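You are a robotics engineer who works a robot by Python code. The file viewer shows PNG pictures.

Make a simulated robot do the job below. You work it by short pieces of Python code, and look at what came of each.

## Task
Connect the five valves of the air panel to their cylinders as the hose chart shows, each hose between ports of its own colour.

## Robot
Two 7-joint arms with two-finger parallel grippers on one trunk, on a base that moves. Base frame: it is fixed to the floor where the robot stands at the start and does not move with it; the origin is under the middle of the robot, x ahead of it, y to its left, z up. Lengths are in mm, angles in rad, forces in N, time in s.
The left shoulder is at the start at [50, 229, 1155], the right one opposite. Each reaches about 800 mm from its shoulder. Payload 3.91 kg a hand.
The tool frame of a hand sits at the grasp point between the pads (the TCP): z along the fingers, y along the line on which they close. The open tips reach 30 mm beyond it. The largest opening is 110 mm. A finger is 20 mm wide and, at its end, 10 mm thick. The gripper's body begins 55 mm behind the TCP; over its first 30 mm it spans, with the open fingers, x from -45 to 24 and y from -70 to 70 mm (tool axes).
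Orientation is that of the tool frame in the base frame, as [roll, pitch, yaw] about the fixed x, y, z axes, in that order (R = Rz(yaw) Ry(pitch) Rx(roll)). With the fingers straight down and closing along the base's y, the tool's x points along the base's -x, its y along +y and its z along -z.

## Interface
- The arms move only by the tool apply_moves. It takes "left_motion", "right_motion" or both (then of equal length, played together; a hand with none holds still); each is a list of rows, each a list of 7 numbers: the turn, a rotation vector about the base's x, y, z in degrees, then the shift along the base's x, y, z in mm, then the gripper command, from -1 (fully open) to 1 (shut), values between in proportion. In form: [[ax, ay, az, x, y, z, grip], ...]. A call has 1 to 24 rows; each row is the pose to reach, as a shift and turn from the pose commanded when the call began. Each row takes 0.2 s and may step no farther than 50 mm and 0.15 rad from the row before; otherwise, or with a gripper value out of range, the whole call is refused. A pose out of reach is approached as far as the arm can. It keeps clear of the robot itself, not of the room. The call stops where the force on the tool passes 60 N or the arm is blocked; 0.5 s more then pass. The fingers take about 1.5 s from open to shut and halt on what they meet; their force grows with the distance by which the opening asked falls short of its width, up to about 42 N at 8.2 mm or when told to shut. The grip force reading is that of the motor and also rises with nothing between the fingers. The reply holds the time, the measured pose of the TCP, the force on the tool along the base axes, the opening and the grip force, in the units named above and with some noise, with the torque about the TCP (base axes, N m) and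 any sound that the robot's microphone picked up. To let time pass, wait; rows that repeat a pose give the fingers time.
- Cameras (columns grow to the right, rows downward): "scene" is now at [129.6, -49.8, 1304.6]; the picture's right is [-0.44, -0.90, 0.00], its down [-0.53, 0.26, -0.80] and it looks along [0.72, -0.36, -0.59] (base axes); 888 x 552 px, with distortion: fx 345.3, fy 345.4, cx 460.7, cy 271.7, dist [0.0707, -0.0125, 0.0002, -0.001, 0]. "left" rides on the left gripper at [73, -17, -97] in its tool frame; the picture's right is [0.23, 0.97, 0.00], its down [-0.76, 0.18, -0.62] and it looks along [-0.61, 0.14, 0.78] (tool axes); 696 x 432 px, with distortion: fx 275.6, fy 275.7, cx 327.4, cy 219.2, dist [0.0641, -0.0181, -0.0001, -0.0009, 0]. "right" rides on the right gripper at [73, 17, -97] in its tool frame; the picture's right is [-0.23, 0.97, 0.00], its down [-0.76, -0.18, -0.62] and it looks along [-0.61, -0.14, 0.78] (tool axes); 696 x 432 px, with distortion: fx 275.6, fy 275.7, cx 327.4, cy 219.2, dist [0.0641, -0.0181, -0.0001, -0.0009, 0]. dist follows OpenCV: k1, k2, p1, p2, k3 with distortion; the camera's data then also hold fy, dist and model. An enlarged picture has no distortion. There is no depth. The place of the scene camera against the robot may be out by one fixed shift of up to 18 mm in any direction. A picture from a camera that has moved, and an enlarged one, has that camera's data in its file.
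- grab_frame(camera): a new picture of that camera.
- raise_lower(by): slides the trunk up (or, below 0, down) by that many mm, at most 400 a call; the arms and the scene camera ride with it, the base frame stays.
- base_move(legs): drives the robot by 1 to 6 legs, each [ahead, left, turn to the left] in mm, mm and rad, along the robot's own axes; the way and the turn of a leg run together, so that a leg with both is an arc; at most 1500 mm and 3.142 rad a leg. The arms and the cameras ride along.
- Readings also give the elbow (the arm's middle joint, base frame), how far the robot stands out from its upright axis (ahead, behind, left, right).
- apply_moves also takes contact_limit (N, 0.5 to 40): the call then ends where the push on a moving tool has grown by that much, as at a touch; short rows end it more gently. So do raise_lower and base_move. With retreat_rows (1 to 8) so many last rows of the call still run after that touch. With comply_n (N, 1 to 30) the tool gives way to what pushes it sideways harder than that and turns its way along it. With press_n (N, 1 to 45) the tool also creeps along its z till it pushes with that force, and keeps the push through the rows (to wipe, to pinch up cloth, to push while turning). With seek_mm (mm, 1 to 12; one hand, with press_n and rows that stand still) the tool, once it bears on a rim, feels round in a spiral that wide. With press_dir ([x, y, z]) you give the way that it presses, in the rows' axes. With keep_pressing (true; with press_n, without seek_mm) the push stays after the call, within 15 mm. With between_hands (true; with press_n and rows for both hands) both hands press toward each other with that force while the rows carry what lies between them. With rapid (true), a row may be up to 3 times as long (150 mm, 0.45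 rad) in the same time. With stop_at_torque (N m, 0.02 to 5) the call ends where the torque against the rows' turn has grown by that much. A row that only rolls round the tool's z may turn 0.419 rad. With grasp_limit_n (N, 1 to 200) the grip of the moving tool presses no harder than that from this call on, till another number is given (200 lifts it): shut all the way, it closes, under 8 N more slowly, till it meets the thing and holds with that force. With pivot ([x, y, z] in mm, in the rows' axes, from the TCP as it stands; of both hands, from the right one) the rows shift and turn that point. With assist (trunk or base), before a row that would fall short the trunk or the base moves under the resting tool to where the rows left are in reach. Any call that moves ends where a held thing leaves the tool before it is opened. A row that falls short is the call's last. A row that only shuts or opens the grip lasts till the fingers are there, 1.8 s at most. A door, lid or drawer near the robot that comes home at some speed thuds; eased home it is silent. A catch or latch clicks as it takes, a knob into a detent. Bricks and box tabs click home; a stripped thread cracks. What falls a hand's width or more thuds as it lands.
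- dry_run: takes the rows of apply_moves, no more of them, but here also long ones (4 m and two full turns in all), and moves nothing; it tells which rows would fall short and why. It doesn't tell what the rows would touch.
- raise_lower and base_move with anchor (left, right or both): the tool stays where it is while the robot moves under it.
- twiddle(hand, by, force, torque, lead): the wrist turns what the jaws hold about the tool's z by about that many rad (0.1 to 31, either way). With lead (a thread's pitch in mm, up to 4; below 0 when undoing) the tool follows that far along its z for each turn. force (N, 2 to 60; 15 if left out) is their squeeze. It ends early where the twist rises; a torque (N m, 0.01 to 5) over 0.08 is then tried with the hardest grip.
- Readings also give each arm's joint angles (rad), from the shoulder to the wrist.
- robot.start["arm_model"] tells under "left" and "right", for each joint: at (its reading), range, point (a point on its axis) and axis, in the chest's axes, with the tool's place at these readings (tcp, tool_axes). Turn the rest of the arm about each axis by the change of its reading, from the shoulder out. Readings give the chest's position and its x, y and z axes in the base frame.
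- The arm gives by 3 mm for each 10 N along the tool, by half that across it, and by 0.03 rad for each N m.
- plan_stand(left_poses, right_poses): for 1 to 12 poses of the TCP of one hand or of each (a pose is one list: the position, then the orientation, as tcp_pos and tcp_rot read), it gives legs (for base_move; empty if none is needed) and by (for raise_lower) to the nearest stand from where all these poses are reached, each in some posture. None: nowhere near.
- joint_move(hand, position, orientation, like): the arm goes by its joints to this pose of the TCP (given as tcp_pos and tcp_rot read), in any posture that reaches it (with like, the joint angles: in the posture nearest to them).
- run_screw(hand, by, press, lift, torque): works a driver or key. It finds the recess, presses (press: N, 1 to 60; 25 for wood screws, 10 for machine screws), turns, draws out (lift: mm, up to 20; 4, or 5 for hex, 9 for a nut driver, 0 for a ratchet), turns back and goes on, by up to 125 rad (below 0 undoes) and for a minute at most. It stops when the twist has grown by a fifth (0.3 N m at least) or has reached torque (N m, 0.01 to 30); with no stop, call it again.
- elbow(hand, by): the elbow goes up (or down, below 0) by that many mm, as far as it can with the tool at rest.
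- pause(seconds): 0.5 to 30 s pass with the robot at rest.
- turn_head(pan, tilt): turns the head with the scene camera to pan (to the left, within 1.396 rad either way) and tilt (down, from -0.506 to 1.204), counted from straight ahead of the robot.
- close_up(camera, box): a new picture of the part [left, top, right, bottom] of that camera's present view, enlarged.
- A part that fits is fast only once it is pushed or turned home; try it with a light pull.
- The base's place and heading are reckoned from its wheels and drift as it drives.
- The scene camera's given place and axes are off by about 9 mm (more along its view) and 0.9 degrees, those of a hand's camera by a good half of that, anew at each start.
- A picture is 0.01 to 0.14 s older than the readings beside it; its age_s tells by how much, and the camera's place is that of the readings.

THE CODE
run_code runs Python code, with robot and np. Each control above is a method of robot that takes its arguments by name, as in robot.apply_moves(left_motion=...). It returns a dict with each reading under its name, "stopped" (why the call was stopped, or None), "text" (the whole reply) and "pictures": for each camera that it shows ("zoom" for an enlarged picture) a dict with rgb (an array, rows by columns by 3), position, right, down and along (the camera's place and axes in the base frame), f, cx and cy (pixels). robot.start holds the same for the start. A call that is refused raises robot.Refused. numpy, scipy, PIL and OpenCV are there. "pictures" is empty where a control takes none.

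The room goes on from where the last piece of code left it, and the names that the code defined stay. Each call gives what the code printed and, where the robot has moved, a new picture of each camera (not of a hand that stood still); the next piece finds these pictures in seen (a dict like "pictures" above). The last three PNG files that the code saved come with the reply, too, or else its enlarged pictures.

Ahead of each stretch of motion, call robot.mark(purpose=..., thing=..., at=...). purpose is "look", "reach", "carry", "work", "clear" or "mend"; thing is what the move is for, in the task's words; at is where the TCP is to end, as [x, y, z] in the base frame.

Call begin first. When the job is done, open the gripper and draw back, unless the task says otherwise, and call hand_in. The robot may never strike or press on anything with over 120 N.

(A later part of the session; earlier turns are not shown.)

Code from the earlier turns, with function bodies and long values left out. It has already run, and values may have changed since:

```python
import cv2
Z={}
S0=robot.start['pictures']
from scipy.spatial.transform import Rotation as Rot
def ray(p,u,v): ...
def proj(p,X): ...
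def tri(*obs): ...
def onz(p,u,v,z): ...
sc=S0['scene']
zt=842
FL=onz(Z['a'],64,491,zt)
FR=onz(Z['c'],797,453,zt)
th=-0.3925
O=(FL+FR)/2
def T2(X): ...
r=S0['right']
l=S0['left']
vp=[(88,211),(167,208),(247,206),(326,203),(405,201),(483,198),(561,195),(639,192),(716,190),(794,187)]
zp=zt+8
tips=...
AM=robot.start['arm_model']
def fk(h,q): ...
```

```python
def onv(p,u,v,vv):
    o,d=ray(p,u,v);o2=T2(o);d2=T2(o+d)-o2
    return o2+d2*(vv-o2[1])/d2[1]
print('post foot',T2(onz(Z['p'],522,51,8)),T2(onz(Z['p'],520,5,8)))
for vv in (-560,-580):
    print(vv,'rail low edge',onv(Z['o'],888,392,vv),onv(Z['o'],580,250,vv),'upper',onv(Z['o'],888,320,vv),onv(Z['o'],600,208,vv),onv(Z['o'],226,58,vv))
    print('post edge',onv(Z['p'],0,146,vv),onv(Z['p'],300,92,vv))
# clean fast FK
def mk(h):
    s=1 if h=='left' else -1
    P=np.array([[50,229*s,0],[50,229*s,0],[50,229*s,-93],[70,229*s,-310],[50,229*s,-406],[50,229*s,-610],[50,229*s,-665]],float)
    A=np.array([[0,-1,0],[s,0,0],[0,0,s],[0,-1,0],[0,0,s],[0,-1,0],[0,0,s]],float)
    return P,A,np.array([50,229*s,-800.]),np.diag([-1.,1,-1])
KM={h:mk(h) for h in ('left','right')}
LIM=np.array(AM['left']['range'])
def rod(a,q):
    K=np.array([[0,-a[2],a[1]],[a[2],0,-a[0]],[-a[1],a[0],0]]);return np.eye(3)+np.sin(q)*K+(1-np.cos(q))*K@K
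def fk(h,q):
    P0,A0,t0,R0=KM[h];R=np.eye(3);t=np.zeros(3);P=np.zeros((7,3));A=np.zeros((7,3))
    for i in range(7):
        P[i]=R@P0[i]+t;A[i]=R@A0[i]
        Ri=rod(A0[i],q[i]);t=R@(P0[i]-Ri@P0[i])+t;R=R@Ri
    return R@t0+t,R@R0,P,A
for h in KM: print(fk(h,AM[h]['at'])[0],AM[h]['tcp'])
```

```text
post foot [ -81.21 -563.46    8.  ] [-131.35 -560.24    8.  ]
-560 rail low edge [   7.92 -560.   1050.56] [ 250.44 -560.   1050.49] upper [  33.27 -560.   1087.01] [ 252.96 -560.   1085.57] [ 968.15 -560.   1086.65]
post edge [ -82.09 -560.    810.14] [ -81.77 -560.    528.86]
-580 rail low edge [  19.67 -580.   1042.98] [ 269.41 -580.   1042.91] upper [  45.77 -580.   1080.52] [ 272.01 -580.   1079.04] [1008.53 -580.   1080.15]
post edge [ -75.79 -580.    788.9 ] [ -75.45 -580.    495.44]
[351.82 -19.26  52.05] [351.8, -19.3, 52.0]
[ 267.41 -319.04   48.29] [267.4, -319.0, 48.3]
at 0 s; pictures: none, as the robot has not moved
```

```python
def Rx(a):return rod([1,0,0],a)
def Ry(a):return rod([0,1,0],a)
def Rz(a):return rod([0,0,1],a)
def wrap(a):return (a+np.pi)%(2*np.pi)-np.pi
PSI=np.radians(np.arange(-180,180,5.))
def ik_all(h,p,R,psis=PSI):
    """chest frame. returns q(n,7), elbow(n,3), psi(n), margin(n)"""
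    s=1 if h=='left' else -1
    S=np.array([50,229*s,0.]);W=p-190*R[:,2];D=W-S;d=np.linalg.norm(D)
    a=np.array([20,0,-310.]);b=np.array([-20,0,-300.]);la,lb=np.linalg.norm(a),np.linalg.norm(b)
    c=(d*d-la*la-lb*lb)/(2*la*lb)
    if abs(c)>1: return None
    q4=np.arccos(c)+np.arctan2(20,310)+np.arctan2(20,300)
    R4=Ry(-q4);w0=a+R4@b
    n=D/d
    e1=np.array([0,0,-1.])-n*(-n[2]);e1/=np.linalg.norm(e1);e2=np.cross(n,e1)
    if e2[1]*s<0 and False: e2=-e2
    n0=w0/np.linalg.norm(w0);f0=a-n0*(a@n0);f0/=np.linalg.norm(f0);B0=np.stack([n0,f0,np.cross(n0,f0)],1)
    f=np.cos(psis)[:,None]*e1+s*np.sin(psis)[:,None]*e2
    B=np.stack([np.broadcast_to(n,f.shape),f,np.cross(n,f)],2)
    R3=B@B0.T
    E=S+R3@a
    e=Rot.from_matrix(R3).as_euler('YXZ')
    Rw=np.transpose(R3@R4,(0,2,1))@(R@np.diag([-1.,1,-1]))
    w=Rot.from_matrix(Rw).as_euler('ZYZ')
    out=[]
    for fs in (0,1):
        ee=e if fs==0 else np.stack([wrap(e[:,0]+np.pi),wrap(np.pi-e[:,1]),wrap(e[:,2]+np.pi)],1)
        for fw in (0,1):
            ww=w if fw==0 else np.stack([wrap(w[:,0]+np.pi),-w[:,1],wrap(w[:,2]+np.pi)],1)
            q=np.stack([-ee[:,0],s*ee[:,1],s*ee[:,2],np.full(len(e),q4),s*ww[:,0],-ww[:,1],s*ww[:,2]],1)
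            out.append(q)
    q=np.concatenate(out);E=np.tile(E,(4,1));ps=np.tile(psis,4)
    m=np.minimum(q-LIM[:,0],LIM[:,1]-q).min(1)
    return q,E,ps,m
import warnings;warnings.filterwarnings('ignore')
for h in KM:
    p,R,_,_=fk(h,AM[h]['at']);q,E,ps,m=ik_all(h,p,R)
    i=np.argmin(np.abs(q-AM[h]['at']).sum(1));print(q[i],AM[h]['at'],np.degrees(ps[i]),E[i])
TH=np.radians(52)
def pickR(az,th=None):
    th=TH if th is None else th
    s=np.array([np.cos(az),np.sin(az),0]);dn=np.array([0,0,-1.])
    z=np.cos(th)*s+np.sin(th)*dn;x=-np.sin(th)*s+np.cos(th)*dn
    return np.stack([x,np.cross(z,x),z],1)
def insR(az,th=None):
    th=TH if th is None else th
    f=np.array([np.cos(az),np.sin(az),0]);dn=np.array([0,0,-1.])
    z=np.cos(th)*dn+np.sin(th)*f;x=-np.sin(th)*dn+np.cos(th)*f
    return np.stack([x,np.cross(z,x),z],1)
def feas(h,P,R,st,verbose=False):
    ur,vr,hd,zc=st
    Rb=Rz(hd);c=np.array([ur,vr,zc])
    tcp=np.array(P)-24*R[:,2]
    o=ik_all(h,Rb.T@(tcp-c),Rb.T@R)
    if o is None:return None
    q,E,ps,m=o;Ew=E@Rb.T+c
    ok=(m>0.05)&(Ew[:,1]<485)&((Ew[:,1]>-490)|(Ew[:,2]>1165))&(Ew[:,2]>930)&(q[:,5]>0)
    ok&=(np.hypot(E[:,0],E[:,1])>220)
    return q[ok],Ew[ok],np.degrees(ps[ok]),m[ok]
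D=np.radians
def tasks():
    T=[]
    for n,u,v,a in [('L1o',159,514,90),('L3o',28,516,90),('L1i',189,59,-90),('L3i',45,62,-90),('SBn',62,449,180),('SYLn',222,474,180),('Lfar',330,430,20)]:
        T.append(('left',n,[u,v,850],pickR(D(a))))
        T.append(('right',n+'_m',[u,-v,850],pickR(-D(a))))
    for n,u,v,a in [('LSb',320,344,0),('LSb45',320,344,-45),('GLb',320,41,-30),('EJb',320,-113,-45),('V1b',472,171,-45),('V3b',472,19,-45),('V5b',472,-133,-45),('V3b0',472,19,0),('V5b30',472,-133,-30)]:
        T.append(('left',n,[u,v,930],insR(D(a))))
        T.append(('right',n+'_m',[u,-v,930],insR(-D(a))))
    return T
for st in [(-300,0,0,1155),(-250,0,0,1155),(-250,0,0,1250),(-200,0,0,1200)]:
    print('---',st)
    for h,n,P,R in tasks():
        if h=='right':continue
        f=feas(h,P,R,st)
        if f is None: print(n,'far');continue
        if len(f[0])==0: print(n,'none');continue
        i=np.argmax(f[3]);print(n,len(f[0]),'psi',f[2].min().round(),f[2].max().round(),'best',f[2][i].round(),f[3][i].round(2),f[0][i],f[1][i].round())
```

```text
[ 2.02  0.17 -1.3   1.57 -1.1   1.89 -1.6 ] [2.02877, 0.17122, -1.30638, 1.5708, -1.09485, 1.88234, -1.60413] 95.0 [325.59 262.25 139.45]
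[ 0.1   2.    0.58  2.11 -0.82  1.85 -2.38] [0.09704, 2.00311, 0.58486, 2.11359, -0.81804, 1.85616, -2.37365] 95.0 [  52.67 -505.65  141.28]
--- (-300, 0, 0, 1155)
L1o 16 psi -140.0 150.0 best 120.0 0.22 [ 1.8   1.   -2.35  1.58 -2.02  1.38 -0.85] [ -73.  483. 1182.]
L3o 9 psi -135.0 165.0 best 145.0 0.34 [-0.79  2.22 -0.05  2.07 -2.06  1.1  -0.45] [-103.  476. 1273.]
L1i 20 psi 40.0 135.0 best 95.0 0.79 [ 1.37  0.68 -1.72  1.56 -1.19  0.82  2.22] [  -2.  408. 1102.]
L3i 16 psi 50.0 125.0 best 50.0 0.37 [ 0.4   0.68 -0.69  2.14 -1.92  1.37  2.52] [-139.  415.  932.]
SBn 21 psi -145.0 130.0 best -125.0 0.34 [ 1.68 -0.04  2.23  1.28  0.64  1.38 -0.86] [  60.  231. 1177.]
SYLn far
Lfar 42 psi -140.0 130.0 best 105.0 0.68 [ 1.46  0.96 -1.86  1.35 -2.18  0.78 -2.03] [ -59.  473. 1129.]
LSb 15 psi -140.0 135.0 best 70.0 0.37 [ 0.76  0.99 -0.79  1.72 -2.49  0.93  0.69] [-115.  481. 1034.]
LSb45 41 psi -145.0 160.0 best 70.0 1.06 [ 0.9   0.99 -0.8   1.26 -1.32  0.95 -0.86] [ -99.  480. 1052.]
GLb 23 psi 30.0 140.0 best 95.0 0.45 [ 1.47  0.56 -1.73  1.64 -2.41  0.68  0.99] [  22.  377. 1125.]
EJb 28 psi 10.0 145.0 best 85.0 0.58 [ 1.37  0.18 -1.57  1.29 -2.19  0.65  0.57] [  52.  266. 1093.]
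V1b far
V3b far
V5b far
V3b0 19 psi 0.0 140.0 best 85.0 0.3 [ 1.4  -0.1  -1.54  0.53 -2.42  0.78  0.98] [  52.  179. 1102.]
V5b30 far
--- (-250, 0, 0, 1155)
L1o 12 psi -140.0 155.0 best 145.0 0.17 [-0.98  2.33  0.18  1.79 -1.86  1.08 -0.62] [  -9.  451. 1258.]
L3o 7 psi -125.0 165.0 best 150.0 0.3 [-0.68  2.23 -0.25  2.22 -2.18  1.07 -0.32] [ -69.  478. 1287.]
L1i 18 psi 45.0 130.0 best 100.0 0.65 [ 1.45  0.76 -1.86  1.78 -1.26  0.69  2.35] [  36.  428. 1121.]
L3i 10 psi 55.0 100.0 best 55.0 0.2 [ 0.34  0.79 -0.75  2.31 -1.97  1.28  2.63] [-111.  440.  946.]
SBn 24 psi -145.0 165.0 best -125.0 0.32 [ 1.73 -0.08  2.24  1.51  0.65  1.23 -0.97] [ 108.  219. 1192.]
SYLn far
Lfar 22 psi -140.0 155.0 best 70.0 0.36 [ 0.64  0.99 -0.71  1.59 -2.5   1.12 -2.31] [ -79.  480. 1018.]
LSb 6 psi -140.0 60.0 best 60.0 0.3 [ 0.41  0.95 -0.38  1.93 -2.56  1.06  0.59] [-109.  476.  991.]
LSb45 31 psi -150.0 160.0 best 60.0 0.95 [ 0.53  0.99 -0.34  1.5  -1.51  1.06 -0.76] [ -95.  484. 1012.]
GLb 19 psi 40.0 130.0 best 85.0 0.33 [ 1.3   0.64 -1.54  1.85 -2.53  0.87  0.99] [  51.  399. 1087.]
EJb 24 psi 25.0 140.0 best 100.0 0.51 [ 1.54  0.23 -1.83  1.53 -2.35  0.61  1.  ] [ 106.  280. 1141.]
V1b 47 psi -140.0 135.0 best 60.0 0.89 [ 1.14  0.49 -0.95  0.92 -1.6   0.87 -0.66] [  61.  361. 1049.]
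V3b 32 psi -15.0 140.0 best 90.0 0.68 [ 1.42  0.28 -1.6   0.89 -1.39  0.54 -0.32] [ 100.  294. 1107.]
V5b 23 psi 30.0 140.0 best 85.0 0.09 [ 1.4  -0.31 -1.55  0.21 -1.28  0.57 -0.5 ] [  85.  116. 1107.]
V3b0 19 psi -5.0 145.0 best 105.0 0.48 [ 1.54  0.08 -1.88  1.01 -2.36  0.89  1.38] [ 110.  236. 1141.]
V5b30 23 psi 30.0 140.0 best 85.0 0.16 [ 1.39 -0.24 -1.57  0.48 -2.    0.57  0.39] [  91.  135. 1103.]
--- (-250, 0, 0, 1250)
L1o 23 psi -135.0 130.0 best -10.0 0.39 [ 0.29 -0.01  0.51  1.6   2.43  1.48 -2.16] [-96. 235. 957.]
L3o 7 psi -115.0 20.0 best 0.0 0.26 [-0.09 -0.06  0.59  2.01  2.61  1.5  -2.24] [-212.  221.  940.]
L1i 30 psi -15.0 130.0 best 55.0 0.81 [ 0.57  0.57 -0.89  1.6  -1.84  1.15  2.2 ] [ -43.  382. 1030.]
L3i 23 psi 0.0 125.0 best 15.0 0.42 [-0.16  0.25 -0.28  2.1  -2.33  1.58  2.05] [-228.  299.  949.]
SBn 20 psi -135.0 135.0 best -115.0 0.33 [ 1.43 -0.07  2.18  1.32  0.88  1.24 -0.96] [ 106.  223. 1196.]
SYLn far
Lfar 32 psi -135.0 135.0 best 120.0 0.39 [ 1.43  0.94 -2.15  1.4  -2.47  0.59 -1.6 ] [  -8.  470. 1211.]
LSb 14 psi -135.0 70.0 best 55.0 0.14 [ 0.23  0.79 -0.34  1.78 -2.72  0.87  0.52] [-131.  445. 1038.]
LSb45 35 psi -140.0 70.0 best 70.0 1.16 [ 0.5   0.98 -0.56  1.35 -1.36  0.84 -0.99] [ -97.  480. 1098.]
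GLb 14 psi 30.0 95.0 best 65.0 0.12 [ 0.83  0.55 -1.21  1.71 -2.74  0.82  0.73] [   7.  375. 1070.]
EJb 22 psi 15.0 120.0 best 80.0 0.3 [ 1.15  0.21 -1.6   1.38 -2.56  0.61  0.79] [  81.  275. 1125.]
V1b 48 psi -140.0 140.0 best 35.0 0.66 [ 0.95  0.28 -0.52  0.7  -1.86  0.9  -0.96] [  54.  306. 1088.]
V3b 33 psi -20.0 140.0 best 85.0 0.57 [ 1.23  0.16 -1.54  0.65 -1.24  0.46 -0.65] [  92.  260. 1148.]
V5b far
V3b0 17 psi -5.0 140.0 best 110.0 0.38 [ 1.39 -0.02 -2.02  0.8  -2.44  0.72  1.51] [ 103.  205. 1187.]
V5b30 far
--- (-200, 0, 0, 1200)
L1o 8 psi -130.0 160.0 best -130.0 0.15 [ 1.75 -0.21  2.42  1.89  2.14  0.1   2.61] [ 154.  178. 1240.]
L3o 7 psi -180.0 175.0 best 160.0 0.26 [-0.87  2.21 -0.3   2.26 -2.43  1.05 -0.06] [   0.  481. 1302.]
L1i 20 psi 35.0 130.0 best 45.0 0.61 [ 0.39  0.56 -0.66  1.9  -1.97  1.36  2.34] [-33. 384. 958.]
L3i 14 psi 35.0 120.0 best 35.0 0.15 [-0.13  0.58 -0.49  2.36 -2.22  1.42  2.4 ] [-166.  392.  936.]
SBn 24 psi -140.0 170.0 best -120.0 0.3 [ 1.62 -0.1   2.23  1.63  0.8   1.1  -1.09] [ 160.  213. 1202.]
SYLn 29 psi -140.0 140.0 best -120.0 0.38 [ 1.43  0.16  2.18  0.68  0.72  1.6  -0.68] [ 149.  295. 1147.]
Lfar 12 psi -135.0 70.0 best 70.0 0.25 [ 0.33  1.   -0.51  1.72 -2.62  1.07 -2.26] [ -77.  484. 1039.]
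LSb 7 psi -135.0 60.0 best 60.0 0.19 [ 0.08  0.93 -0.21  2.05 -2.67  0.99  0.61] [-115.  474. 1012.]
LSb45 32 psi -145.0 170.0 best 55.0 0.87 [ 0.18  0.9  -0.03  1.65 -1.61  1.08 -0.8 ] [ -96.  472. 1014.]
GLb 13 psi 40.0 100.0 best 70.0 0.12 [ 0.93  0.66 -1.29  1.98 -2.75  0.99  0.9 ] [  59.  403. 1050.]
EJb 21 psi 25.0 125.0 best 85.0 0.25 [ 1.28  0.28 -1.67  1.68 -2.61  0.78  1.01] [ 140.  297. 1111.]
V1b 36 psi -140.0 135.0 best 85.0 1.11 [ 1.22  0.7  -1.42  1.21 -1.36  0.56 -0.55] [  85.  415. 1116.]
V3b 32 psi -15.0 140.0 best 85.0 0.81 [ 1.28  0.41 -1.53  1.18 -1.79  0.49  0.  ] [ 130.  333. 1117.]
V5b 28 psi 5.0 140.0 best 85.0 0.37 [ 1.31 -0.03 -1.6   0.82 -1.9   0.48  0.19] [ 149.  199. 1121.]
V3b0 17 psi -5.0 140.0 best 115.0 0.41 [ 1.59  0.11 -2.08  1.25 -2.45  0.92  1.7 ] [ 160.  247. 1195.]
V5b30 22 psi 40.0 145.0 best 80.0 0.33 [ 1.27 -0.07 -1.54  0.89 -2.43  0.66  0.79] [ 144.  186. 1111.]
at 0 s; pictures: none, as the robot has not moved
```

```python
LAST=robot.start
def cur(h,rep=None):
    rep=LAST if rep is None else rep
    return np.array(rep[h+'_tcp_pos'],float),Rot.from_euler('xyz',rep[h+'_tcp_rot']).as_matrix()
def rows_from(p0,R0,poses,g):
    return [list(np.degrees(Rot.from_matrix(R@R0.T).as_rotvec()))+list(np.array(p)-p0)+[g] for p,R in poses]
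def virt(st,P,R):
    ur,vr,hd,zc=st;Rb=Rz(hd)
    return Rb.T@(np.array(P)-24*R[:,2]-np.array([ur,vr,zc]))+np.array([0,0,1155.2]),Rb.T@R
st=(-230,-90,0,1200)
p0,R0=cur('left')
seq=[([159,500,950],pickR(D(90))),([159,514,850],pickR(D(90))),([159,480,950],pickR(D(90))),([250,400,980],Rot.from_rotvec([D(45),0,0]).as_matrix()@pickR(D(90))),([320,344,980],insR(D(-45))),([320,344,930],insR(D(-45))),([280,344,980],insR(D(-45))),
 ([200,200,980],pickR(D(180),D(80))),([189,59,950],pickR(D(-90))),([189,59,850],pickR(D(-90))),([189,59,980],pickR(D(-90))),([300,80,1000],pickR(D(180),D(90))),([472,95,980],insR(D(-30))),([472,95,930],insR(D(-30)))]
rr=robot.dry_run(left_motion=rows_from(p0,R0,[virt(st,P,R) for P,R in seq],-1))
print(rr)
```

```text
{'stopped': None, 'text': 'left hand would fall short: row 8, 9, 10, 11, 12, 13 (row 8: joint 6, 7 at its end (1 is at the shoulder); short by 97.0 mm and 3.142 rad; another posture of the arm reaches the last pose; with assist the robot looks for a place from which the rows are in reach)', 'left hand would fall short': 'row 8, 9, 10, 11, 12, 13 (row 8: joint 6, 7 at its end (1 is at the shoulder); short by 97.0 mm and 3.142 rad; another posture of the arm reaches the last pose; with assist the robot looks for a place from which the rows are in reach)', 'pictures': {}}
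at 0 s; pictures: scene
```

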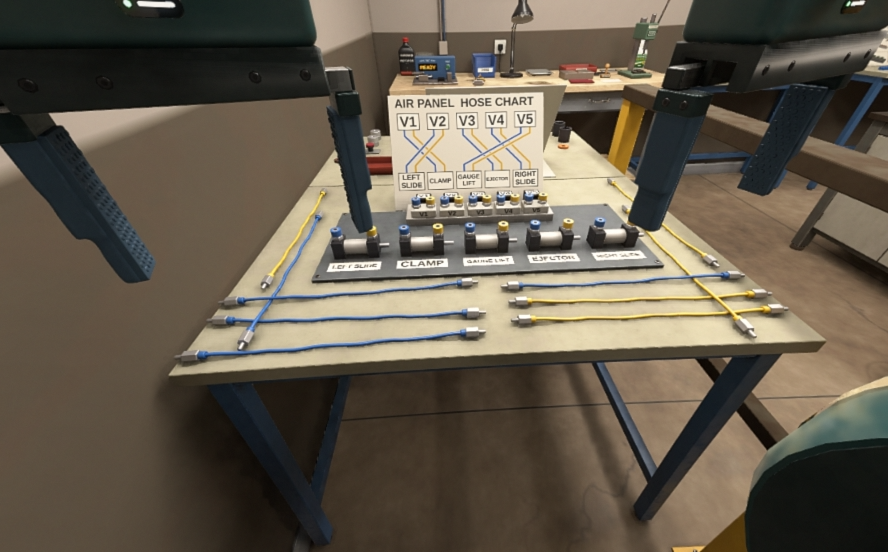

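```python
def ranges(ps):
    ps=np.sort(ps);out=[];a=ps[0];b=a
    for x in ps[1:]:
        if x-b>6: out.append((int(round(a)),int(round(b))));a=x
        b=x
    out.append((int(round(a)),int(round(b))));return out
def feas2(h,P,R,st,mm=0.1):
    ur,vr,hd,zc=st
    Rb=Rz(hd);c=np.array([ur,vr,zc]);tcp=np.array(P)-24*R[:,2]
    o=ik_all(h,Rb.T@(tcp-c),Rb.T@R)
    if o is None:return 'far'
    q,E,ps,m=o;ps=np.degrees(ps);s=''
    for sg in (1,-1):
        ok=(m>mm)&(q[:,5]*sg>0)&(q[:,1]<1.57)&(ps>-10)&(ps<130)
        if ok.any():
            idx=np.where(ok)[0];i=idx[np.argmin(np.abs(ps[idx]-60))]
            s+=f" | {'+' if sg>0 else '-'} {ranges(ps[ok])} @{ps[i]:.0f} {q[i,4:].round(1)}"
    return s
for st in [(-230,-90,0,1200),(-230,-90,0.3,1200)]:
  for opt in 'BA':
    print('---',st,opt)
    for h,n,P,R in tasks():
        if h=='right':continue
        print(n,feas2(h,P,R if opt=='B' else R@Rz(np.pi),st))
```

```text
--- (-230, -90, 0, 1200) B
L1o  | + [(-5, 10), (70, 120)] @70 [-2.8  1.6 -1.4] | - [(-5, 120)] @60 [ 0.3 -1.7  1.6]
L3o  | + [(-5, 0), (80, 100)] @80 [-2.8  1.5 -1.4] | - [(-5, 100)] @60 [ 0.2 -1.6  1.5]
L1i  | + [(15, 125)] @60 [-1.7  1.3  2.1] | - [(15, 125)] @60 [ 1.4 -1.3 -1. ]
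L3i  | + [(20, 115)] @60 [-1.9  1.3  2.2] | - [(20, 115)] @60 [ 1.3 -1.3 -0.9]
SBn  | + [(95, 125)] @95 [-1.7  1.9 -0. ]
SYLn far
Lfar  | + [(40, 125)] @60 [-2.5  1.  -2.7] | - [(-5, 125)] @60 [ 0.7 -1.   0.5]
LSb  | + [(-5, 115)] @60 [-2.4  0.9  0.3] | - [(-5, 15), (60, 115)] @60 [ 0.8 -0.9 -2.9]
LSb45  | + [(-5, 120)] @60 [-1.4  1.1 -1.1] | - [(-5, 110)] @60 [ 1.8 -1.1  2. ]
GLb  | + [(0, 105)] @60 [-2.5  0.9  0.4] | - [(-5, 10), (50, 125)] @60 [ 0.6 -0.9 -2.7]
EJb  | + [(5, 115)] @60 [-2.5  0.9  0.4] | - [(-5, 10), (50, 125)] @60 [ 0.7 -0.9 -2.8]
V1b  | + [(-5, 125)] @60 [-1.5  0.9 -0.9] | - [(-5, 110)] @60 [ 1.7 -0.9  2.2]
V3b  | + [(-5, 125)] @60 [-1.8  0.8 -0.5] | - [(-5, 120)] @60 [ 1.4 -0.8  2.6]
V5b  | + [(-5, 125)] @60 [-2.   0.7 -0.2] | - [(-5, 50), (115, 125)] @50 [ 1.  -0.7  2.9]
V3b0  | + [(75, 125)] @75 [-2.7  1.   1.1] | - [(0, 125)] @60 [ 0.3 -1.  -2.2]
V5b30  | + [(25, 125)] @60 [-2.5  0.7  0.4] | - [(-5, -5), (45, 125)] @60 [ 0.7 -0.7 -2.7]
--- (-230, -90, 0, 1200) A
L1o  | + [(-5, 10), (70, 120)] @70 [-2.8  1.6  1.7] | - [(-5, 120)] @60 [ 0.3 -1.7 -1.6]
L3o  | + [(-5, 0), (80, 100)] @80 [-2.8  1.5  1.8] | - [(-5, 100)] @60 [ 0.2 -1.6 -1.7]
L1i  | + [(15, 125)] @60 [-1.7  1.3 -1. ] | - [(15, 125)] @60 [ 1.4 -1.3  2.1]
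L3i  | + [(20, 115)] @60 [-1.9  1.3 -0.9] | - [(20, 115)] @60 [ 1.3 -1.3  2.2]
SBn  | - [(95, 125)] @95 [ 1.4 -1.9 -0. ]
SYLn far
Lfar  | + [(30, 125)] @60 [-2.5  1.   0.5] | - [(-5, -5), (40, 125)] @60 [ 0.7 -1.  -2.7]
LSb  | + [(-5, 15), (60, 115)] @60 [-2.4  0.9 -2.9] | - [(-5, 115)] @60 [ 0.8 -0.9  0.3]
LSb45  | + [(-5, 120)] @60 [-1.4  1.1  2. ] | - [(-5, 110)] @60 [ 1.8 -1.1 -1.1]
GLb  | + [(0, 10), (50, 105)] @60 [-2.5  0.9 -2.7] | - [(-5, 125)] @60 [ 0.6 -0.9  0.4]
EJb  | + [(5, 10), (50, 115)] @60 [-2.5  0.9 -2.8] | - [(-5, 125)] @60 [ 0.7 -0.9  0.4]
V1b  | + [(-5, 125)] @60 [-1.5  0.9  2.2] | - [(-5, 110)] @60 [ 1.7 -0.9 -0.9]
V3b  | + [(-5, 125)] @60 [-1.8  0.8  2.6] | - [(-5, 120)] @60 [ 1.4 -0.8 -0.5]
V5b  | + [(-5, 50), (115, 125)] @50 [-2.1  0.7  2.9] | - [(-5, 125)] @60 [ 1.2 -0.7 -0.2]
V3b0  | + [(75, 125)] @75 [-2.7  1.  -2. ] | - [(-5, 125)] @60 [ 0.3 -1.   1. ]
V5b30  | + [(45, 125)] @60 [-2.5  0.7 -2.7] | - [(-5, 125)] @60 [ 0.7 -0.7  0.4]
--- (-230, -90, 0.3, 1200) B
L1o  | + [(-5, 10), (70, 125)] @70 [-2.7  1.6 -1.4] | - [(-5, 125)] @60 [ 0.3 -1.6  1.6]
L3o  | + [(-5, 5), (75, 120)] @75 [-2.7  1.6 -1.4] | - [(-5, 120)] @60 [ 0.2 -1.7  1.6]
L1i  | + [(5, 125)] @60 [-1.6  1.3  2. ] | - [(5, 125)] @60 [ 1.5 -1.3 -1.1]
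L3i  | + [(15, 125)] @60 [-1.8  1.3  2.2] | - [(15, 125)] @60 [ 1.4 -1.3 -0.9]
SBn  | + [(95, 125)] @95 [-1.7  1.9 -0.1]
SYLn far
Lfar  | + [(45, 125)] @60 [-2.4  0.9 -2.7] | - [(-5, 125)] @60 [ 0.7 -0.9  0.4]
LSb  | + [(0, 125)] @60 [-2.4  0.8  0.3] | - [(-5, 15), (60, 125)] @60 [ 0.8 -0.8 -2.9]
LSb45  | + [(-5, 125)] @60 [-1.3  1.1 -1.2] | - [(-5, 105)] @60 [ 1.8 -1.1  1.9]
GLb  | + [(0, 120)] @60 [-2.4  0.8  0.3] | - [(-5, 15), (60, 125)] @60 [ 0.7 -0.8 -2.8]
EJb  | + [(5, 125)] @60 [-2.3  0.8  0.2] | - [(5, 20), (70, 125)] @70 [ 0.9 -0.7 -2.9]
V1b far
V3b far
V5b far
V3b0  | + [(60, 125)] @60 [-2.7  0.8  0.8] | - [(25, 125)] @60 [ 0.4 -0.8 -2.3]
V5b30 far
--- (-230, -90, 0.3, 1200) A
L1o  | + [(-5, 10), (70, 125)] @70 [-2.7  1.6  1.7] | - [(-5, 125)] @60 [ 0.3 -1.6 -1.5]
L3o  | + [(-5, 5), (75, 120)] @75 [-2.7  1.6  1.8] | - [(-5, 120)] @60 [ 0.2 -1.7 -1.6]
L1i  | + [(5, 125)] @60 [-1.6  1.3 -1.1] | - [(5, 125)] @60 [ 1.5 -1.3  2. ]
L3i  | + [(15, 125)] @60 [-1.8  1.3 -0.9] | - [(15, 125)] @60 [ 1.4 -1.3  2.2]
SBn  | - [(95, 125)] @95 [ 1.4 -1.9 -0.1]
SYLn far
Lfar  | + [(30, 125)] @60 [-2.4  0.9  0.4] | - [(45, 125)] @60 [ 0.7 -0.9 -2.7]
LSb  | + [(0, 15), (60, 125)] @60 [-2.4  0.8 -2.9] | - [(-5, 125)] @60 [ 0.8 -0.8  0.3]
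LSb45  | + [(-5, 125)] @60 [-1.3  1.1  1.9] | - [(-5, 105)] @60 [ 1.8 -1.1 -1.2]
GLb  | + [(0, 15), (60, 120)] @60 [-2.4  0.8 -2.8] | - [(-5, 125)] @60 [ 0.7 -0.8  0.3]
EJb  | + [(5, 20), (70, 125)] @70 [-2.2  0.7 -2.9] | - [(5, 125)] @60 [ 0.9 -0.8  0.2]
V1b far
V3b far
V5b far
V3b0  | + [(60, 125)] @60 [-2.7  0.8 -2.3] | - [(25, 125)] @60 [ 0.4 -0.8  0.8]
V5b30 far
at 0 s; pictures: none, as the robot has not moved
```

```python
robot.mark(purpose='look',thing='air panel and hoses',at=list(map(float,LAST['left_tcp_pos'])))
LAST=robot.turn_head(pan=0.0,tilt=0.95)
print(LAST['text'])
```

```text
clock: 1.3
left_tcp_pos: [352.3, -18.7, 1206.3]
left_tcp_rot: [-3.141, 0.001, 3.141]
left_wrist_force: [-0.1, -0.1, 0.8]
left_torque: [0.0, 0.0, 0.01]
left_gripper_width: 110.2
left_grasp_force: 0.1
left_joint angles: [2.028, 0.171, -1.307, 1.571, -1.094, 1.881, -1.604]
left_elbow: [323.7, 263.9, 1293.5]
right_tcp_pos: [268.3, -318.7, 1203.0]
right_tcp_rot: [3.141, -0.001, -3.141]
right_wrist_force: [-0.1, -0.2, -0.6]
right_torque: [0.04, 0.01, 0.04]
right_gripper_width: 109.7
right_grasp_force: 0.0
right_joint angles: [0.098, 2.004, 0.585, 2.114, -0.819, 1.855, -2.374]
right_elbow: [53.6, -504.7, 1298.7]
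trunk travel left (down, up): [-375.0, 128.0]
robot x, y, heading: [-0.2, -4.8, -0.003]
stands out: [402.0, 295.0, 323.0, 579.0]
chest position: [0.1, -0.3, 1155.2]
chest axes: [[1.0, 0.0, 0.0], [0.0, 1.0, 0.0], [0.0, 0.0, 1.0]]
head pan, tilt: [0.0, 0.949]
at 1 s; pictures: scene
```

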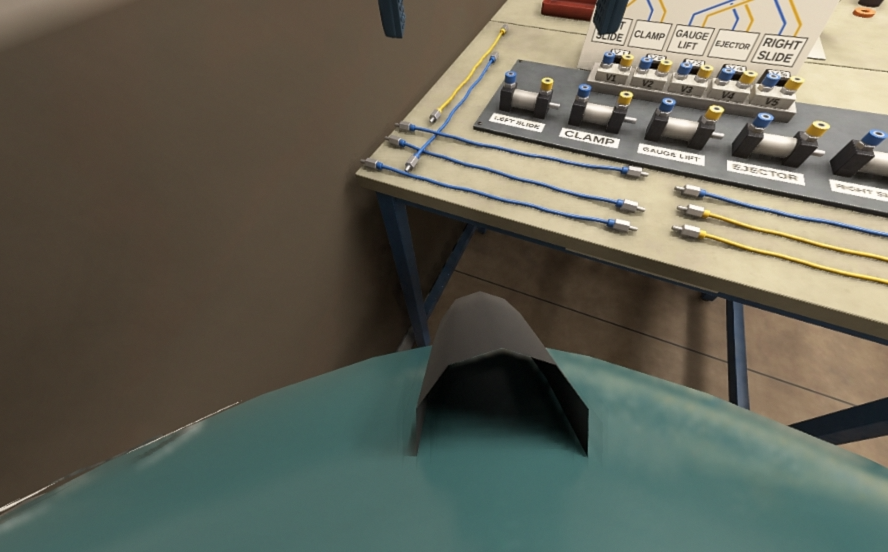

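```python
from scipy import ndimage as ndi
print({k:v for k,v in seen['scene'].items() if k!='rgb'})
S1=seen['scene']
def T2B(X):
    X=np.array(X,float);return X@Rz(th).T+O
names=[f'V{i}{c}' for i in range(1,6) for c in 'by']+[f'{n}{c}' for n in ('LS','CL','GL','EJ','RS') for c in 'by']
PORT={}
for i,n in enumerate(names[:10]): PORT[n]=np.array([473,171-38*i,915.])
for i,n in enumerate(names[10:]): PORT[n]=np.array([321,345-76.6*i,915.])
def zoom_at(cam,uv,k=6):
    W,H=(888,552) if cam=='scene' else (696,432)
    w,h=W/k,H/k
    l=int(round(np.clip(uv[0]-w/2,0,W-w)));t=int(round(np.clip(uv[1]-h/2,0,H-h)))
    p=robot.close_up(camera=cam,box=[l,t,int(l+w),int(t+h)])['pictures']['zoom'];p['cam']=cam
    return p
def colmask(rgb,c):
    a=rgb.astype(float)
    if c=='b': return (a[...,2]-a[...,0])/(a.sum(2)/3+25)
    return ((a[...,0]+a[...,1])/2-a[...,2])/(a.sum(2)/3+25)
def find_ring(p,uv,c,scale,rad=14):
    """scale: px per mm. returns centroid of grey ring+hole inside coloured top"""
    H,W=p['rgb'].shape[:2];r=int(scale*(rad+14))
    x0,y0=int(uv[0])-r,int(uv[1])-r
    if not(scale*6<uv[0]<W-scale*6 and scale*6<uv[1]<H-scale*6):return None
    x0=max(x0,0);y0=max(y0,0);x1=min(int(uv[0])+r,W);y1=min(int(uv[1])+r,H)
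    sub=p['rgb'][y0:y1,x0:x1]
    k=4
    a=cv2.resize(sub.astype(np.float32),None,fx=k,fy=k,interpolation=cv2.INTER_CUBIC)
    a=cv2.GaussianBlur(a,(0,0),2)
    m=(a[...,2]-a[...,0]) if c=='b' else ((a[...,0]+a[...,1])/2-a[...,2])
    top=np.percentile(m,99)
    if top<25:return None
    M=m>0.45*top
    holes=ndi.binary_fill_holes(M)&~M
    L,n=ndi.label(holes);best=None
    for i in range(1,n+1):
        ys,xs=np.nonzero(L==i);A=len(xs)/(k*scale)**2
        if A<20 or A>160:continue
        cc=np.array([(xs.mean()+.5)/k-.5+x0,(ys.mean()+.5)/k-.5+y0])
        ev=np.sqrt(np.linalg.eigvalsh(np.cov(xs,ys)))*4/(k*scale)
        fill=A/(np.pi/4*ev[0]*ev[1])
        d=np.linalg.norm(cc-uv)/scale
        if d<rad and fill>0.96 and (best is None or d<best[1]):best=(cc,d,ev)
    return best
def scale_at(p,X): return p['f']/((np.array(X)-p['position'])@p['along'])
def meta(p): return {k:v for k,v in p.items() if k!='rgb'}
OBS=[]
def look_ports(cam,full,toB,stand,which=None,k=6,rad=14,tag=None,projf=None):
    projf=projf or proj
    W,H=(888,552) if cam=='scene' else (696,432)
    todo=[n for n in (which or names) if (toB(PORT[n])-full['position'])@full['along']>30]
    todo=[n for n in todo if (lambda q:8<q[0]<W-8 and 8<q[1]<H-8)(projf(full,toB(PORT[n]))[0])]
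    out=[];pics=[]
    while todo:
        uv=np.array([projf(full,toB(PORT[n]))[0] for n in todo])
        near=(np.abs(uv-uv[0])<np.array([W,H])/k*0.6).all(1)
        c=(uv[near].min(0)+uv[near].max(0))/2
        if ((uv[near].max(0)-uv[near].min(0))>np.array([W,H])/k*0.8).any(): c=uv[0]
        p=zoom_at(cam,c,k);pics.append(p);h,w=p['rgb'].shape[:2];first=todo[0]
        for n in list(todo):
            q=projf(p,toB(PORT[n]))[0];s=scale_at(p,toB(PORT[n]))
            if n==first or (s*20<q[0]<w-s*20 and s*20<q[1]<h-s*20):
                todo.remove(n);b=find_ring(p,q,n[-1],s,rad)
                if b is not None: out.append(dict(cam=cam,p=meta(p),stand=stand,id=n,uv=b[0],ev=b[2],d=b[1],tag=tag))
    return out,pics
o,pics=look_ports('scene',S1,T2B,0,tag='s1')
for x in o:print(x['id'],x['uv'],round(x['d'],1),x['ev'],T2(onz(x['p'],*x['uv'],915)))
OBS+=o
```

```text
{'position': array([ 119.9,   -0.1, 1272.6]), 'right': array([-0., -1.,  0.]), 'down': array([-0.81,  0.  , -0.58]), 'along': array([ 0.58, -0.  , -0.81]), 'f': 345.3, 'cx': 460.7, 'cy': 271.7, 'fy': 345.4, 'dist': array([ 0.07, -0.01,  0.  , -0.  ,  0.  ]), 'model': 'radial', 'age_s': 0.026}
V1b [444.22 254.19] 6.2 [ 6.27 14.38] [486.78 173.11 915.  ]
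V1y [552.19 272.27] 6.4 [ 5.91 14.09] [487.22 134.8  915.  ]
V2b [662.67 290.86] 6.6 [ 6.35 14.72] [487.6   96.42 915.  ]
V2y [775.73 309.78] 6.8 [ 5.97 14.4 ] [488.05  58.   915.  ]
LSy [ 77.91 399.39] 5.2 [ 6.62 13.72] [331.41 270.16 915.  ]
CLb [302.52 442.16] 5.9 [ 7.04 14.26] [332.04 194.89 915.  ]
V3b [450.86 255.19] 6.9 [ 6.36 15.02] [488.35  19.57 915.  ]
V3y [568.04 274.82] 7.1 [ 5.93 14.79] [488.78 -18.93 915.  ]
V4b [688.13 294.99] 7.2 [ 6.37 15.46] [489.19 -57.5  915.  ]
V4y [811.06 315.63] 7.4 [ 5.95 15.3 ] [489.59 -96.08 915.  ]
CLy [111.84 413.39] 5.8 [ 6.73 14.2 ] [332.58 116.24 915.  ]
GLb [357.82 460.23] 6.6 [ 7.14 14.97] [333.21  40.64 915.  ]
V5b [475.12 113.16] 7.6 [ 6.35 15.96] [ 489.97 -134.78  915.  ]
V5y [604.15 134.78] 7.7 [ 5.88 15.8 ] [ 490.41 -173.47  915.  ]
GLy [166.47 287.85] 6.5 [ 6.75 15.12] [333.9  -38.39 915.  ]
EJb [440.07 339.9 ] 7.2 [ 7.05 16.09] [ 334.56 -114.36  915.  ]
EJy [741.74 397.37] 7.1 [ 6.6  16.35] [ 335.2  -193.76  915.  ]
LSb [440.83 255.68] 5.0 [ 6.87 13.97] [330.73 348.42 915.  ]
RSb [795.31 261.55] 7.5 [ 6.86 17.47] [ 335.54 -270.11  915.  ]
at 1 s; pictures: 026_zoom.png, 027_zoom.png, 028_zoom.png
```

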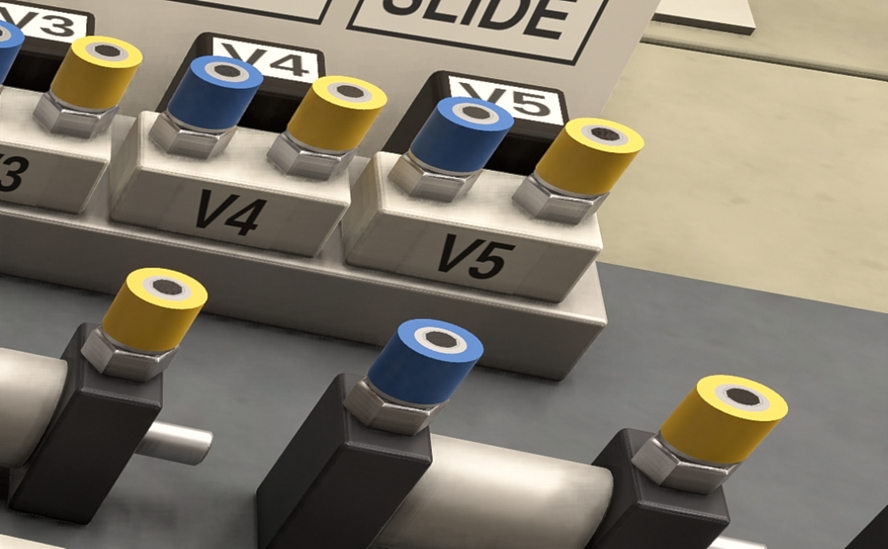

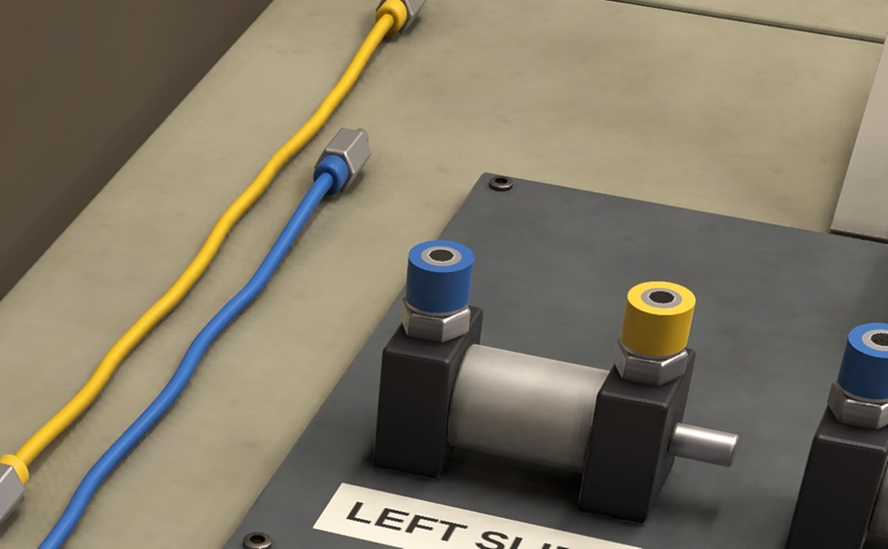

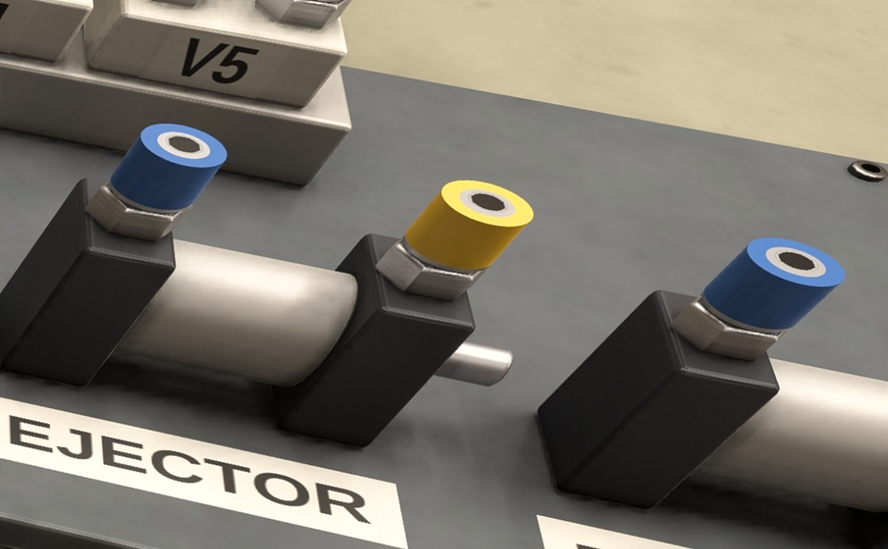

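```python
for key in ('k','g','h'):
    p=Z[key]
    for n in names:
        q=proj(p,T2B(PORT[n]))[0];s=scale_at(p,T2B(PORT[n]))
        b=find_ring(p,q,n[-1],s,10)
        if b is not None and not any(x['id']==n and x['tag']=='s0' for x in OBS): OBS.append(dict(cam='scene',p=meta(p),stand=0,id=n,uv=b[0],ev=b[2],d=b[1],tag='s0'))
for cam in ('left','right'):
    full=robot.grab_frame(camera=cam)['pictures'][cam]
    o,pics=look_ports(cam,full,T2B,0,rad=22,tag=cam+'0')
    print(cam,[(x['id'],round(x['d'],1)) for x in o]);OBS+=o
print([x['id'] for x in OBS if x['tag']=='s0'])
Z['q']=zoom_at('scene',(655,205));Z['r']=zoom_at('scene',(415,140))
Z['s']=zoom_at('right',(120,170))
```

```text
left [('GLy', np.float64(21.5))]
right []
['V1b', 'V1y', 'V2b', 'V2y', 'V3b', 'V3y', 'V4b', 'V4y', 'V5b', 'V5y', 'CLb', 'CLy', 'GLb', 'GLy', 'EJb', 'LSb', 'EJy', 'RSb']
at 1 s; pictures: 043_zoom.png, 044_zoom.png, 045_zoom.png
```

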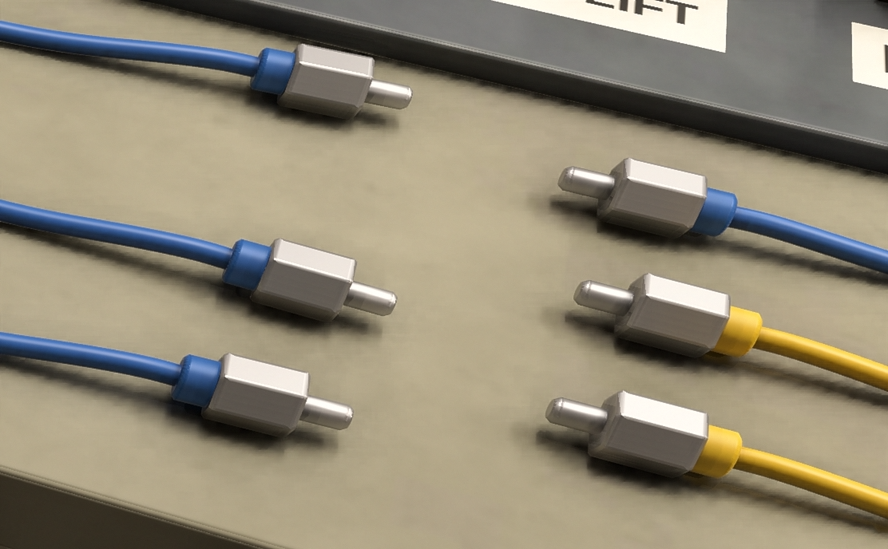

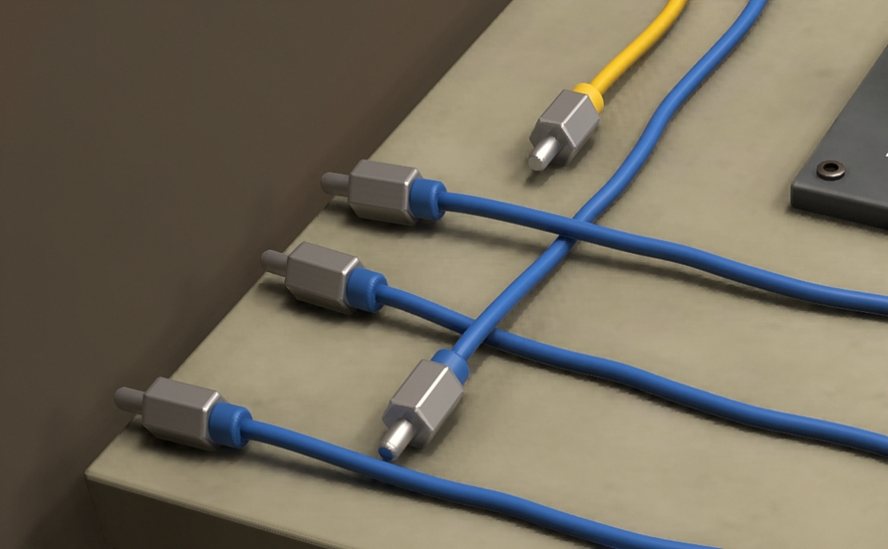

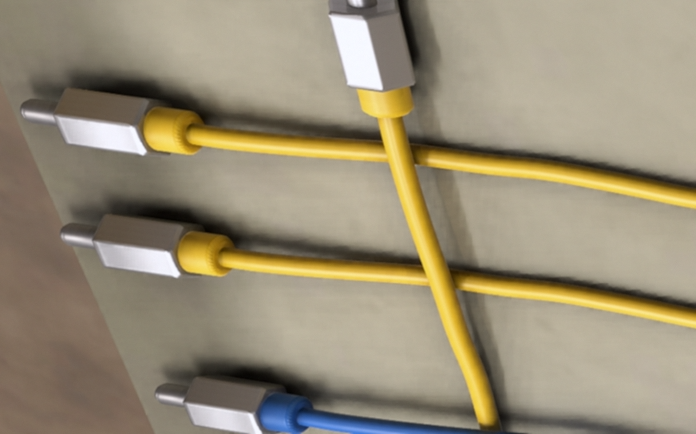

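```python
def feas3(h,P,R,st,mm=0.08):
    ur,vr,hd,zc=st
    Rb=Rz(hd);c=np.array([ur,vr,zc]);tcp=np.array(P)-24*R[:,2]
    o=ik_all(h,Rb.T@(tcp-c),Rb.T@R)
    if o is None:return 'far'
    q,E,ps,m=o;ps=np.degrees(ps);s='';Ew=E@Rb.T+c
    for sg in (1,-1):
        ok=(m>mm)&(q[:,5]*sg>0)&(q[:,1]<1.9)&(ps>-10)&(ps<170)&(q[:,0]>-0.6)
        if ok.any():
            idx=np.where(ok)[0];i=idx[np.argmin(np.abs(ps[idx]-85))]
            s+=f" | {'+' if sg>0 else '-'} {ranges(ps[ok])} @{ps[i]:.0f} {q[i,3:].round(1)} E{Ew[i].round()}" if sg>0 else f" | - {ranges(ps[ok])}"
    return s
TL=[('L1i',[189,59,850],pickR(D(-90))),('L3i',[45,62,850],pickR(D(-90))),('Ro drag',[170,-200,850],pickR(D(-100))),('SBn',[62,449,850],pickR(D(180))),('SYLn',[222,474,850],pickR(D(180))),
('Lo',[180,400,850],pickR(D(100))),('far',[330,430,850],pickR(D(10))),('far2',[430,430,850],pickR(D(0))),
('LSb',[321,345,930],insR(D(-30))),('GLb',[321,41,930],insR(D(-30))),('EJb',[321,-113,930],insR(D(-35))),('RSb',[321,-267,930],insR(D(-45))),('V1b',[473,171,930],insR(D(-45))),('V2y',[473,57,930],insR(D(-45))),('V3y',[473,-19,930],insR(D(-30))),('V5y',[473,-171,930],insR(D(-30)))]
for st in [(-240,0,0,1155),(-205,0,0,1155),(-205,0,0,1210)]:
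    print('---',st)
    for n,P,R in TL: print(n,feas3('left',P,R,st))
```

```text
--- (-240, 0, 0, 1155)
L1i  | + [(5, 130)] @85 [ 1.8 -1.5  0.9  2.4] E[  23.  437. 1065.] | - [(5, 130)]
L3i  | + [(10, 90)] @85 [ 2.3 -1.9  0.8  2.9] E[ -34.  481. 1061.] | - [(10, 120)]
Ro drag  | + [(10, 145)] @85 [ 1.3 -1.5  0.8  2.6] E[ 109.  214. 1071.] | - [(10, 130)]
SBn  | + [(100, 120)] @100 [ 1.6 -1.5  1.9  0.3] E[ -82.  518. 1118.] | - [(100, 120)]
SYLn far
Lo  | + [(90, 125)] @90 [ 1.8 -2.2  1.9 -0.6] E[ -10.  472. 1084.] | - [(90, 125)]
far  | + [(40, 120)] @85 [ 1.6 -2.3  0.9 -2.4] E[ -79.  506. 1068.] | - [(-5, 120)]
far2  | + [(10, 15), (85, 130)] @85 [ 1.1 -1.9  0.7 -2.9] E[   4.  458. 1074.] | - [(-5, 130)]
LSb  | + [(-5, 110)] @85 [ 1.7 -1.6  0.6 -0.3] E[-110.  522. 1088.] | - [(-5, 110)]
GLb  | + [(25, 130)] @85 [ 1.9 -2.6  0.9  1. ] E[  59.  402. 1087.] | - [(-5, -5), (30, 135)]
EJb  | + [(45, 150)] @85 [ 1.6 -2.6  0.9  1.1] E[ 110.  274. 1090.] | - [(20, 150)]
RSb  | + [(45, 115)] @85 [ 1.  -2.3  0.7  0.8] E[  99.  133. 1096.] | - [(45, 115)]
V1b  | + [(-5, 135)] @85 [ 1.  -1.2  0.7 -0.7] E[  71.  387. 1096.] | - [(-5, 115)]
V2y  | + [(-5, 140)] @85 [ 1.  -1.5  0.6 -0.3] E[  98.  330. 1096.] | - [(-5, 125)]
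V3y  | + [(20, 140)] @85 [ 1.  -2.2  0.6  0.5] E[ 112.  273. 1096.] | - [(-5, 0), (50, 140)]
V5y far
--- (-205, 0, 0, 1155)
L1i  | + [(10, 125)] @85 [ 2.  -1.6  0.9  2.5] E[  44.  450. 1064.] | - [(10, 125)]
L3i 
Ro drag  | + [(5, 145)] @85 [ 1.5 -1.6  0.8  2.8] E[ 143.  222. 1069.] | - [(5, 130)]
SBn  | + [(95, 115)] @95 [ 1.7 -1.5  1.9  0.4] E[ -84.  527. 1102.] | - [(95, 115)]
SYLn  | + [(105, 135)] @105 [ 0.8 -1.5  1.9 -0.1] E[  69.  439. 1110.]
Lo  | + [(95, 120)] @95 [ 1.9 -2.1  1.9 -0.5] E[  12.  486. 1103.] | - [(95, 120)]
far  | + [(40, 115)] @85 [ 1.8 -2.3  0.9 -2.3] E[ -76.  516. 1066.] | - [(-5, 115)]
far2  | + [(10, 15), (70, 130)] @85 [ 1.3 -2.   0.8 -2.8] E[   7.  481. 1071.] | - [(-5, 130)]
LSb  | + [(-5, 105)] @85 [ 1.9 -1.6  0.6 -0.2] E[-108.  528. 1087.] | - [(-5, 80), (105, 105)]
GLb  | + [(30, 125)] @85 [ 2.  -2.6  1.   1.1] E[  86.  412. 1085.] | - [(-5, -5), (30, 135)]
EJb  | + [(55, 150)] @85 [ 1.7 -2.6  1.   1.2] E[ 144.  281. 1088.] | - [(15, 150)]
RSb  | + [(45, 120)] @85 [ 1.2 -2.4  0.8  1. ] E[ 138.  144. 1094.] | - [(40, 120)]
V1b  | + [(-5, 130)] @85 [ 1.2 -1.4  0.6 -0.5] E[  84.  418. 1094.] | - [(-5, 120)]
V2y  | + [(-5, 135)] @85 [ 1.2 -1.7  0.6 -0.1] E[ 119.  362. 1094.] | - [(-5, 50), (115, 130)]
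V3y  | + [(25, 140)] @85 [ 1.3 -2.3  0.7  0.7] E[ 141.  300. 1093.] | - [(-5, -5), (40, 140)]
V5y  | + [(40, 130)] @85 [ 0.7 -2.3  0.7  0.7] E[ 139.  145. 1100.] | - [(35, 130)]
--- (-205, 0, 0, 1210)
L1i  | + [(-5, 125)] @85 [ 1.9 -1.6  0.8  2.5] E[  40.  441. 1093.] | - [(-5, 125)]
L3i  | + [(-5, 85), (110, 115)] @85 [ 2.3 -2.2  0.7  2.9] E[ -16.  479. 1090.] | - [(-5, 115)]
Ro drag  | + [(0, 140)] @85 [ 1.4 -1.6  0.7  2.7] E[ 134.  214. 1098.] | - [(0, 130)]
SBn  | + [(90, 125)] @90 [ 1.6 -1.7  1.9  0.3] E[ -84.  515. 1111.] | - [(90, 125)]
SYLn  | + [(90, 140)] @90 [ 0.6 -1.8  1.9 -0.1] E[  74.  414. 1113.]
Lo  | + [(-5, -5), (85, 125)] @85 [ 1.8 -2.4  1.9 -0.6] E[  -5.  475. 1093.] | - [(-5, -5), (85, 125)]
far  | + [(40, 125)] @85 [ 1.7 -2.4  0.8 -2.3] E[ -73.  506. 1095.] | - [(-5, 125)]
far2  | + [(10, 20), (75, 135)] @85 [ 1.2 -2.   0.7 -2.8] E[  11.  467. 1100.] | - [(-5, 135)]
LSb  | + [(-5, 115)] @85 [ 1.8 -1.7  0.5 -0.3] E[-106.  521. 1115.] | - [(-5, 115)]
GLb  | + [(50, 85)] @85 [ 1.9 -2.8  0.9  1.1] E[  81.  406. 1113.] | - [(-5, -5), (30, 130)]
EJb  | + [(75, 140)] @85 [ 1.7 -2.7  0.9  1.2] E[ 137.  276. 1116.] | - [(15, 145)]
RSb  | + [(50, 110)] @85 [ 1.1 -2.5  0.7  1. ] E[ 129.  138. 1122.] | - [(35, 110)]
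V1b  | + [(-5, 135)] @85 [ 1.2 -1.3  0.6 -0.6] E[  83.  407. 1122.] | - [(-5, 115), (135, 135)]
V2y  | + [(-5, 135)] @85 [ 1.2 -1.7  0.5 -0.2] E[ 117.  351. 1122.] | - [(-5, 70), (110, 125), (135, 135)]
V3y  | + [(25, 140)] @85 [ 1.2 -2.4  0.6  0.8] E[ 136.  290. 1122.] | - [(-5, 0), (40, 140)]
V5y  | + [(45, 115)] @85 [ 0.6 -2.3  0.6  0.7] E[ 127.  128. 1129.] | - [(45, 115)]
at 1 s; pictures: none, as the robot has not moved
```

```python
Z['t']=zoom_at('scene',(490,50));Z['u']=zoom_at('scene',(410,25))
tgt=T2B([-230,0,0]);hd=-0.385
V=np.array([[np.sin(hd)/hd,-(1-np.cos(hd))/hd],[(1-np.cos(hd))/hd,np.sin(hd)/hd]])
al=np.linalg.solve(V,tgt[:2]);print(tgt,al)
robot.mark(purpose='reach',thing='hoses on the table',at=[float(x) for x in (tgt+Rz(hd)@cur('left')[0])])
LAST=robot.base_move(legs=[[float(al[0]),float(al[1]),hd]])
print(LAST['text'])
```

```text
[ 231.21 -211.54    0.  ] [ 269.07 -164.41]
clock: 3.7
left_tcp_pos: [552.5, -358.4, 1206.3]
left_tcp_rot: [3.142, 0.002, 2.762]
left_wrist_force: [0.2, 0.2, -0.4]
left_torque: [-0.06, -0.03, -0.02]
left_gripper_width: 110.2
left_grasp_force: 0.0
left_joint angles: [2.028, 0.171, -1.307, 1.571, -1.094, 1.881, -1.604]
left_elbow: [633.8, -84.1, 1296.5]
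right_tcp_pos: [363.4, -605.4, 1203.3]
right_tcp_rot: [3.141, 0.0, 2.761]
right_wrist_force: [-1.8, -0.4, 1.2]
right_torque: [0.02, -0.02, -0.01]
right_gripper_width: 109.7
right_grasp_force: 0.0
right_joint angles: [0.098, 2.004, 0.585, 2.114, -0.819, 1.855, -2.374]
right_elbow: [95.1, -697.3, 1293.3]
trunk travel left (down, up): [-375.0, 128.0]
robot x, y, heading: [236.4, -211.5, -0.378]
stands out: [402.0, 295.0, 323.0, 579.0]
chest position: [233.7, -210.3, 1154.5]
chest axes: [[0.9285, -0.3714, -0.0004], [0.3714, 0.9285, 0.0003], [0.0002, -0.0004, 1.0]]
head pan, tilt: [0.0, 0.949]
at 4 s; pictures: scene, right, left, 046_zoom.png, 047_zoom.png
```

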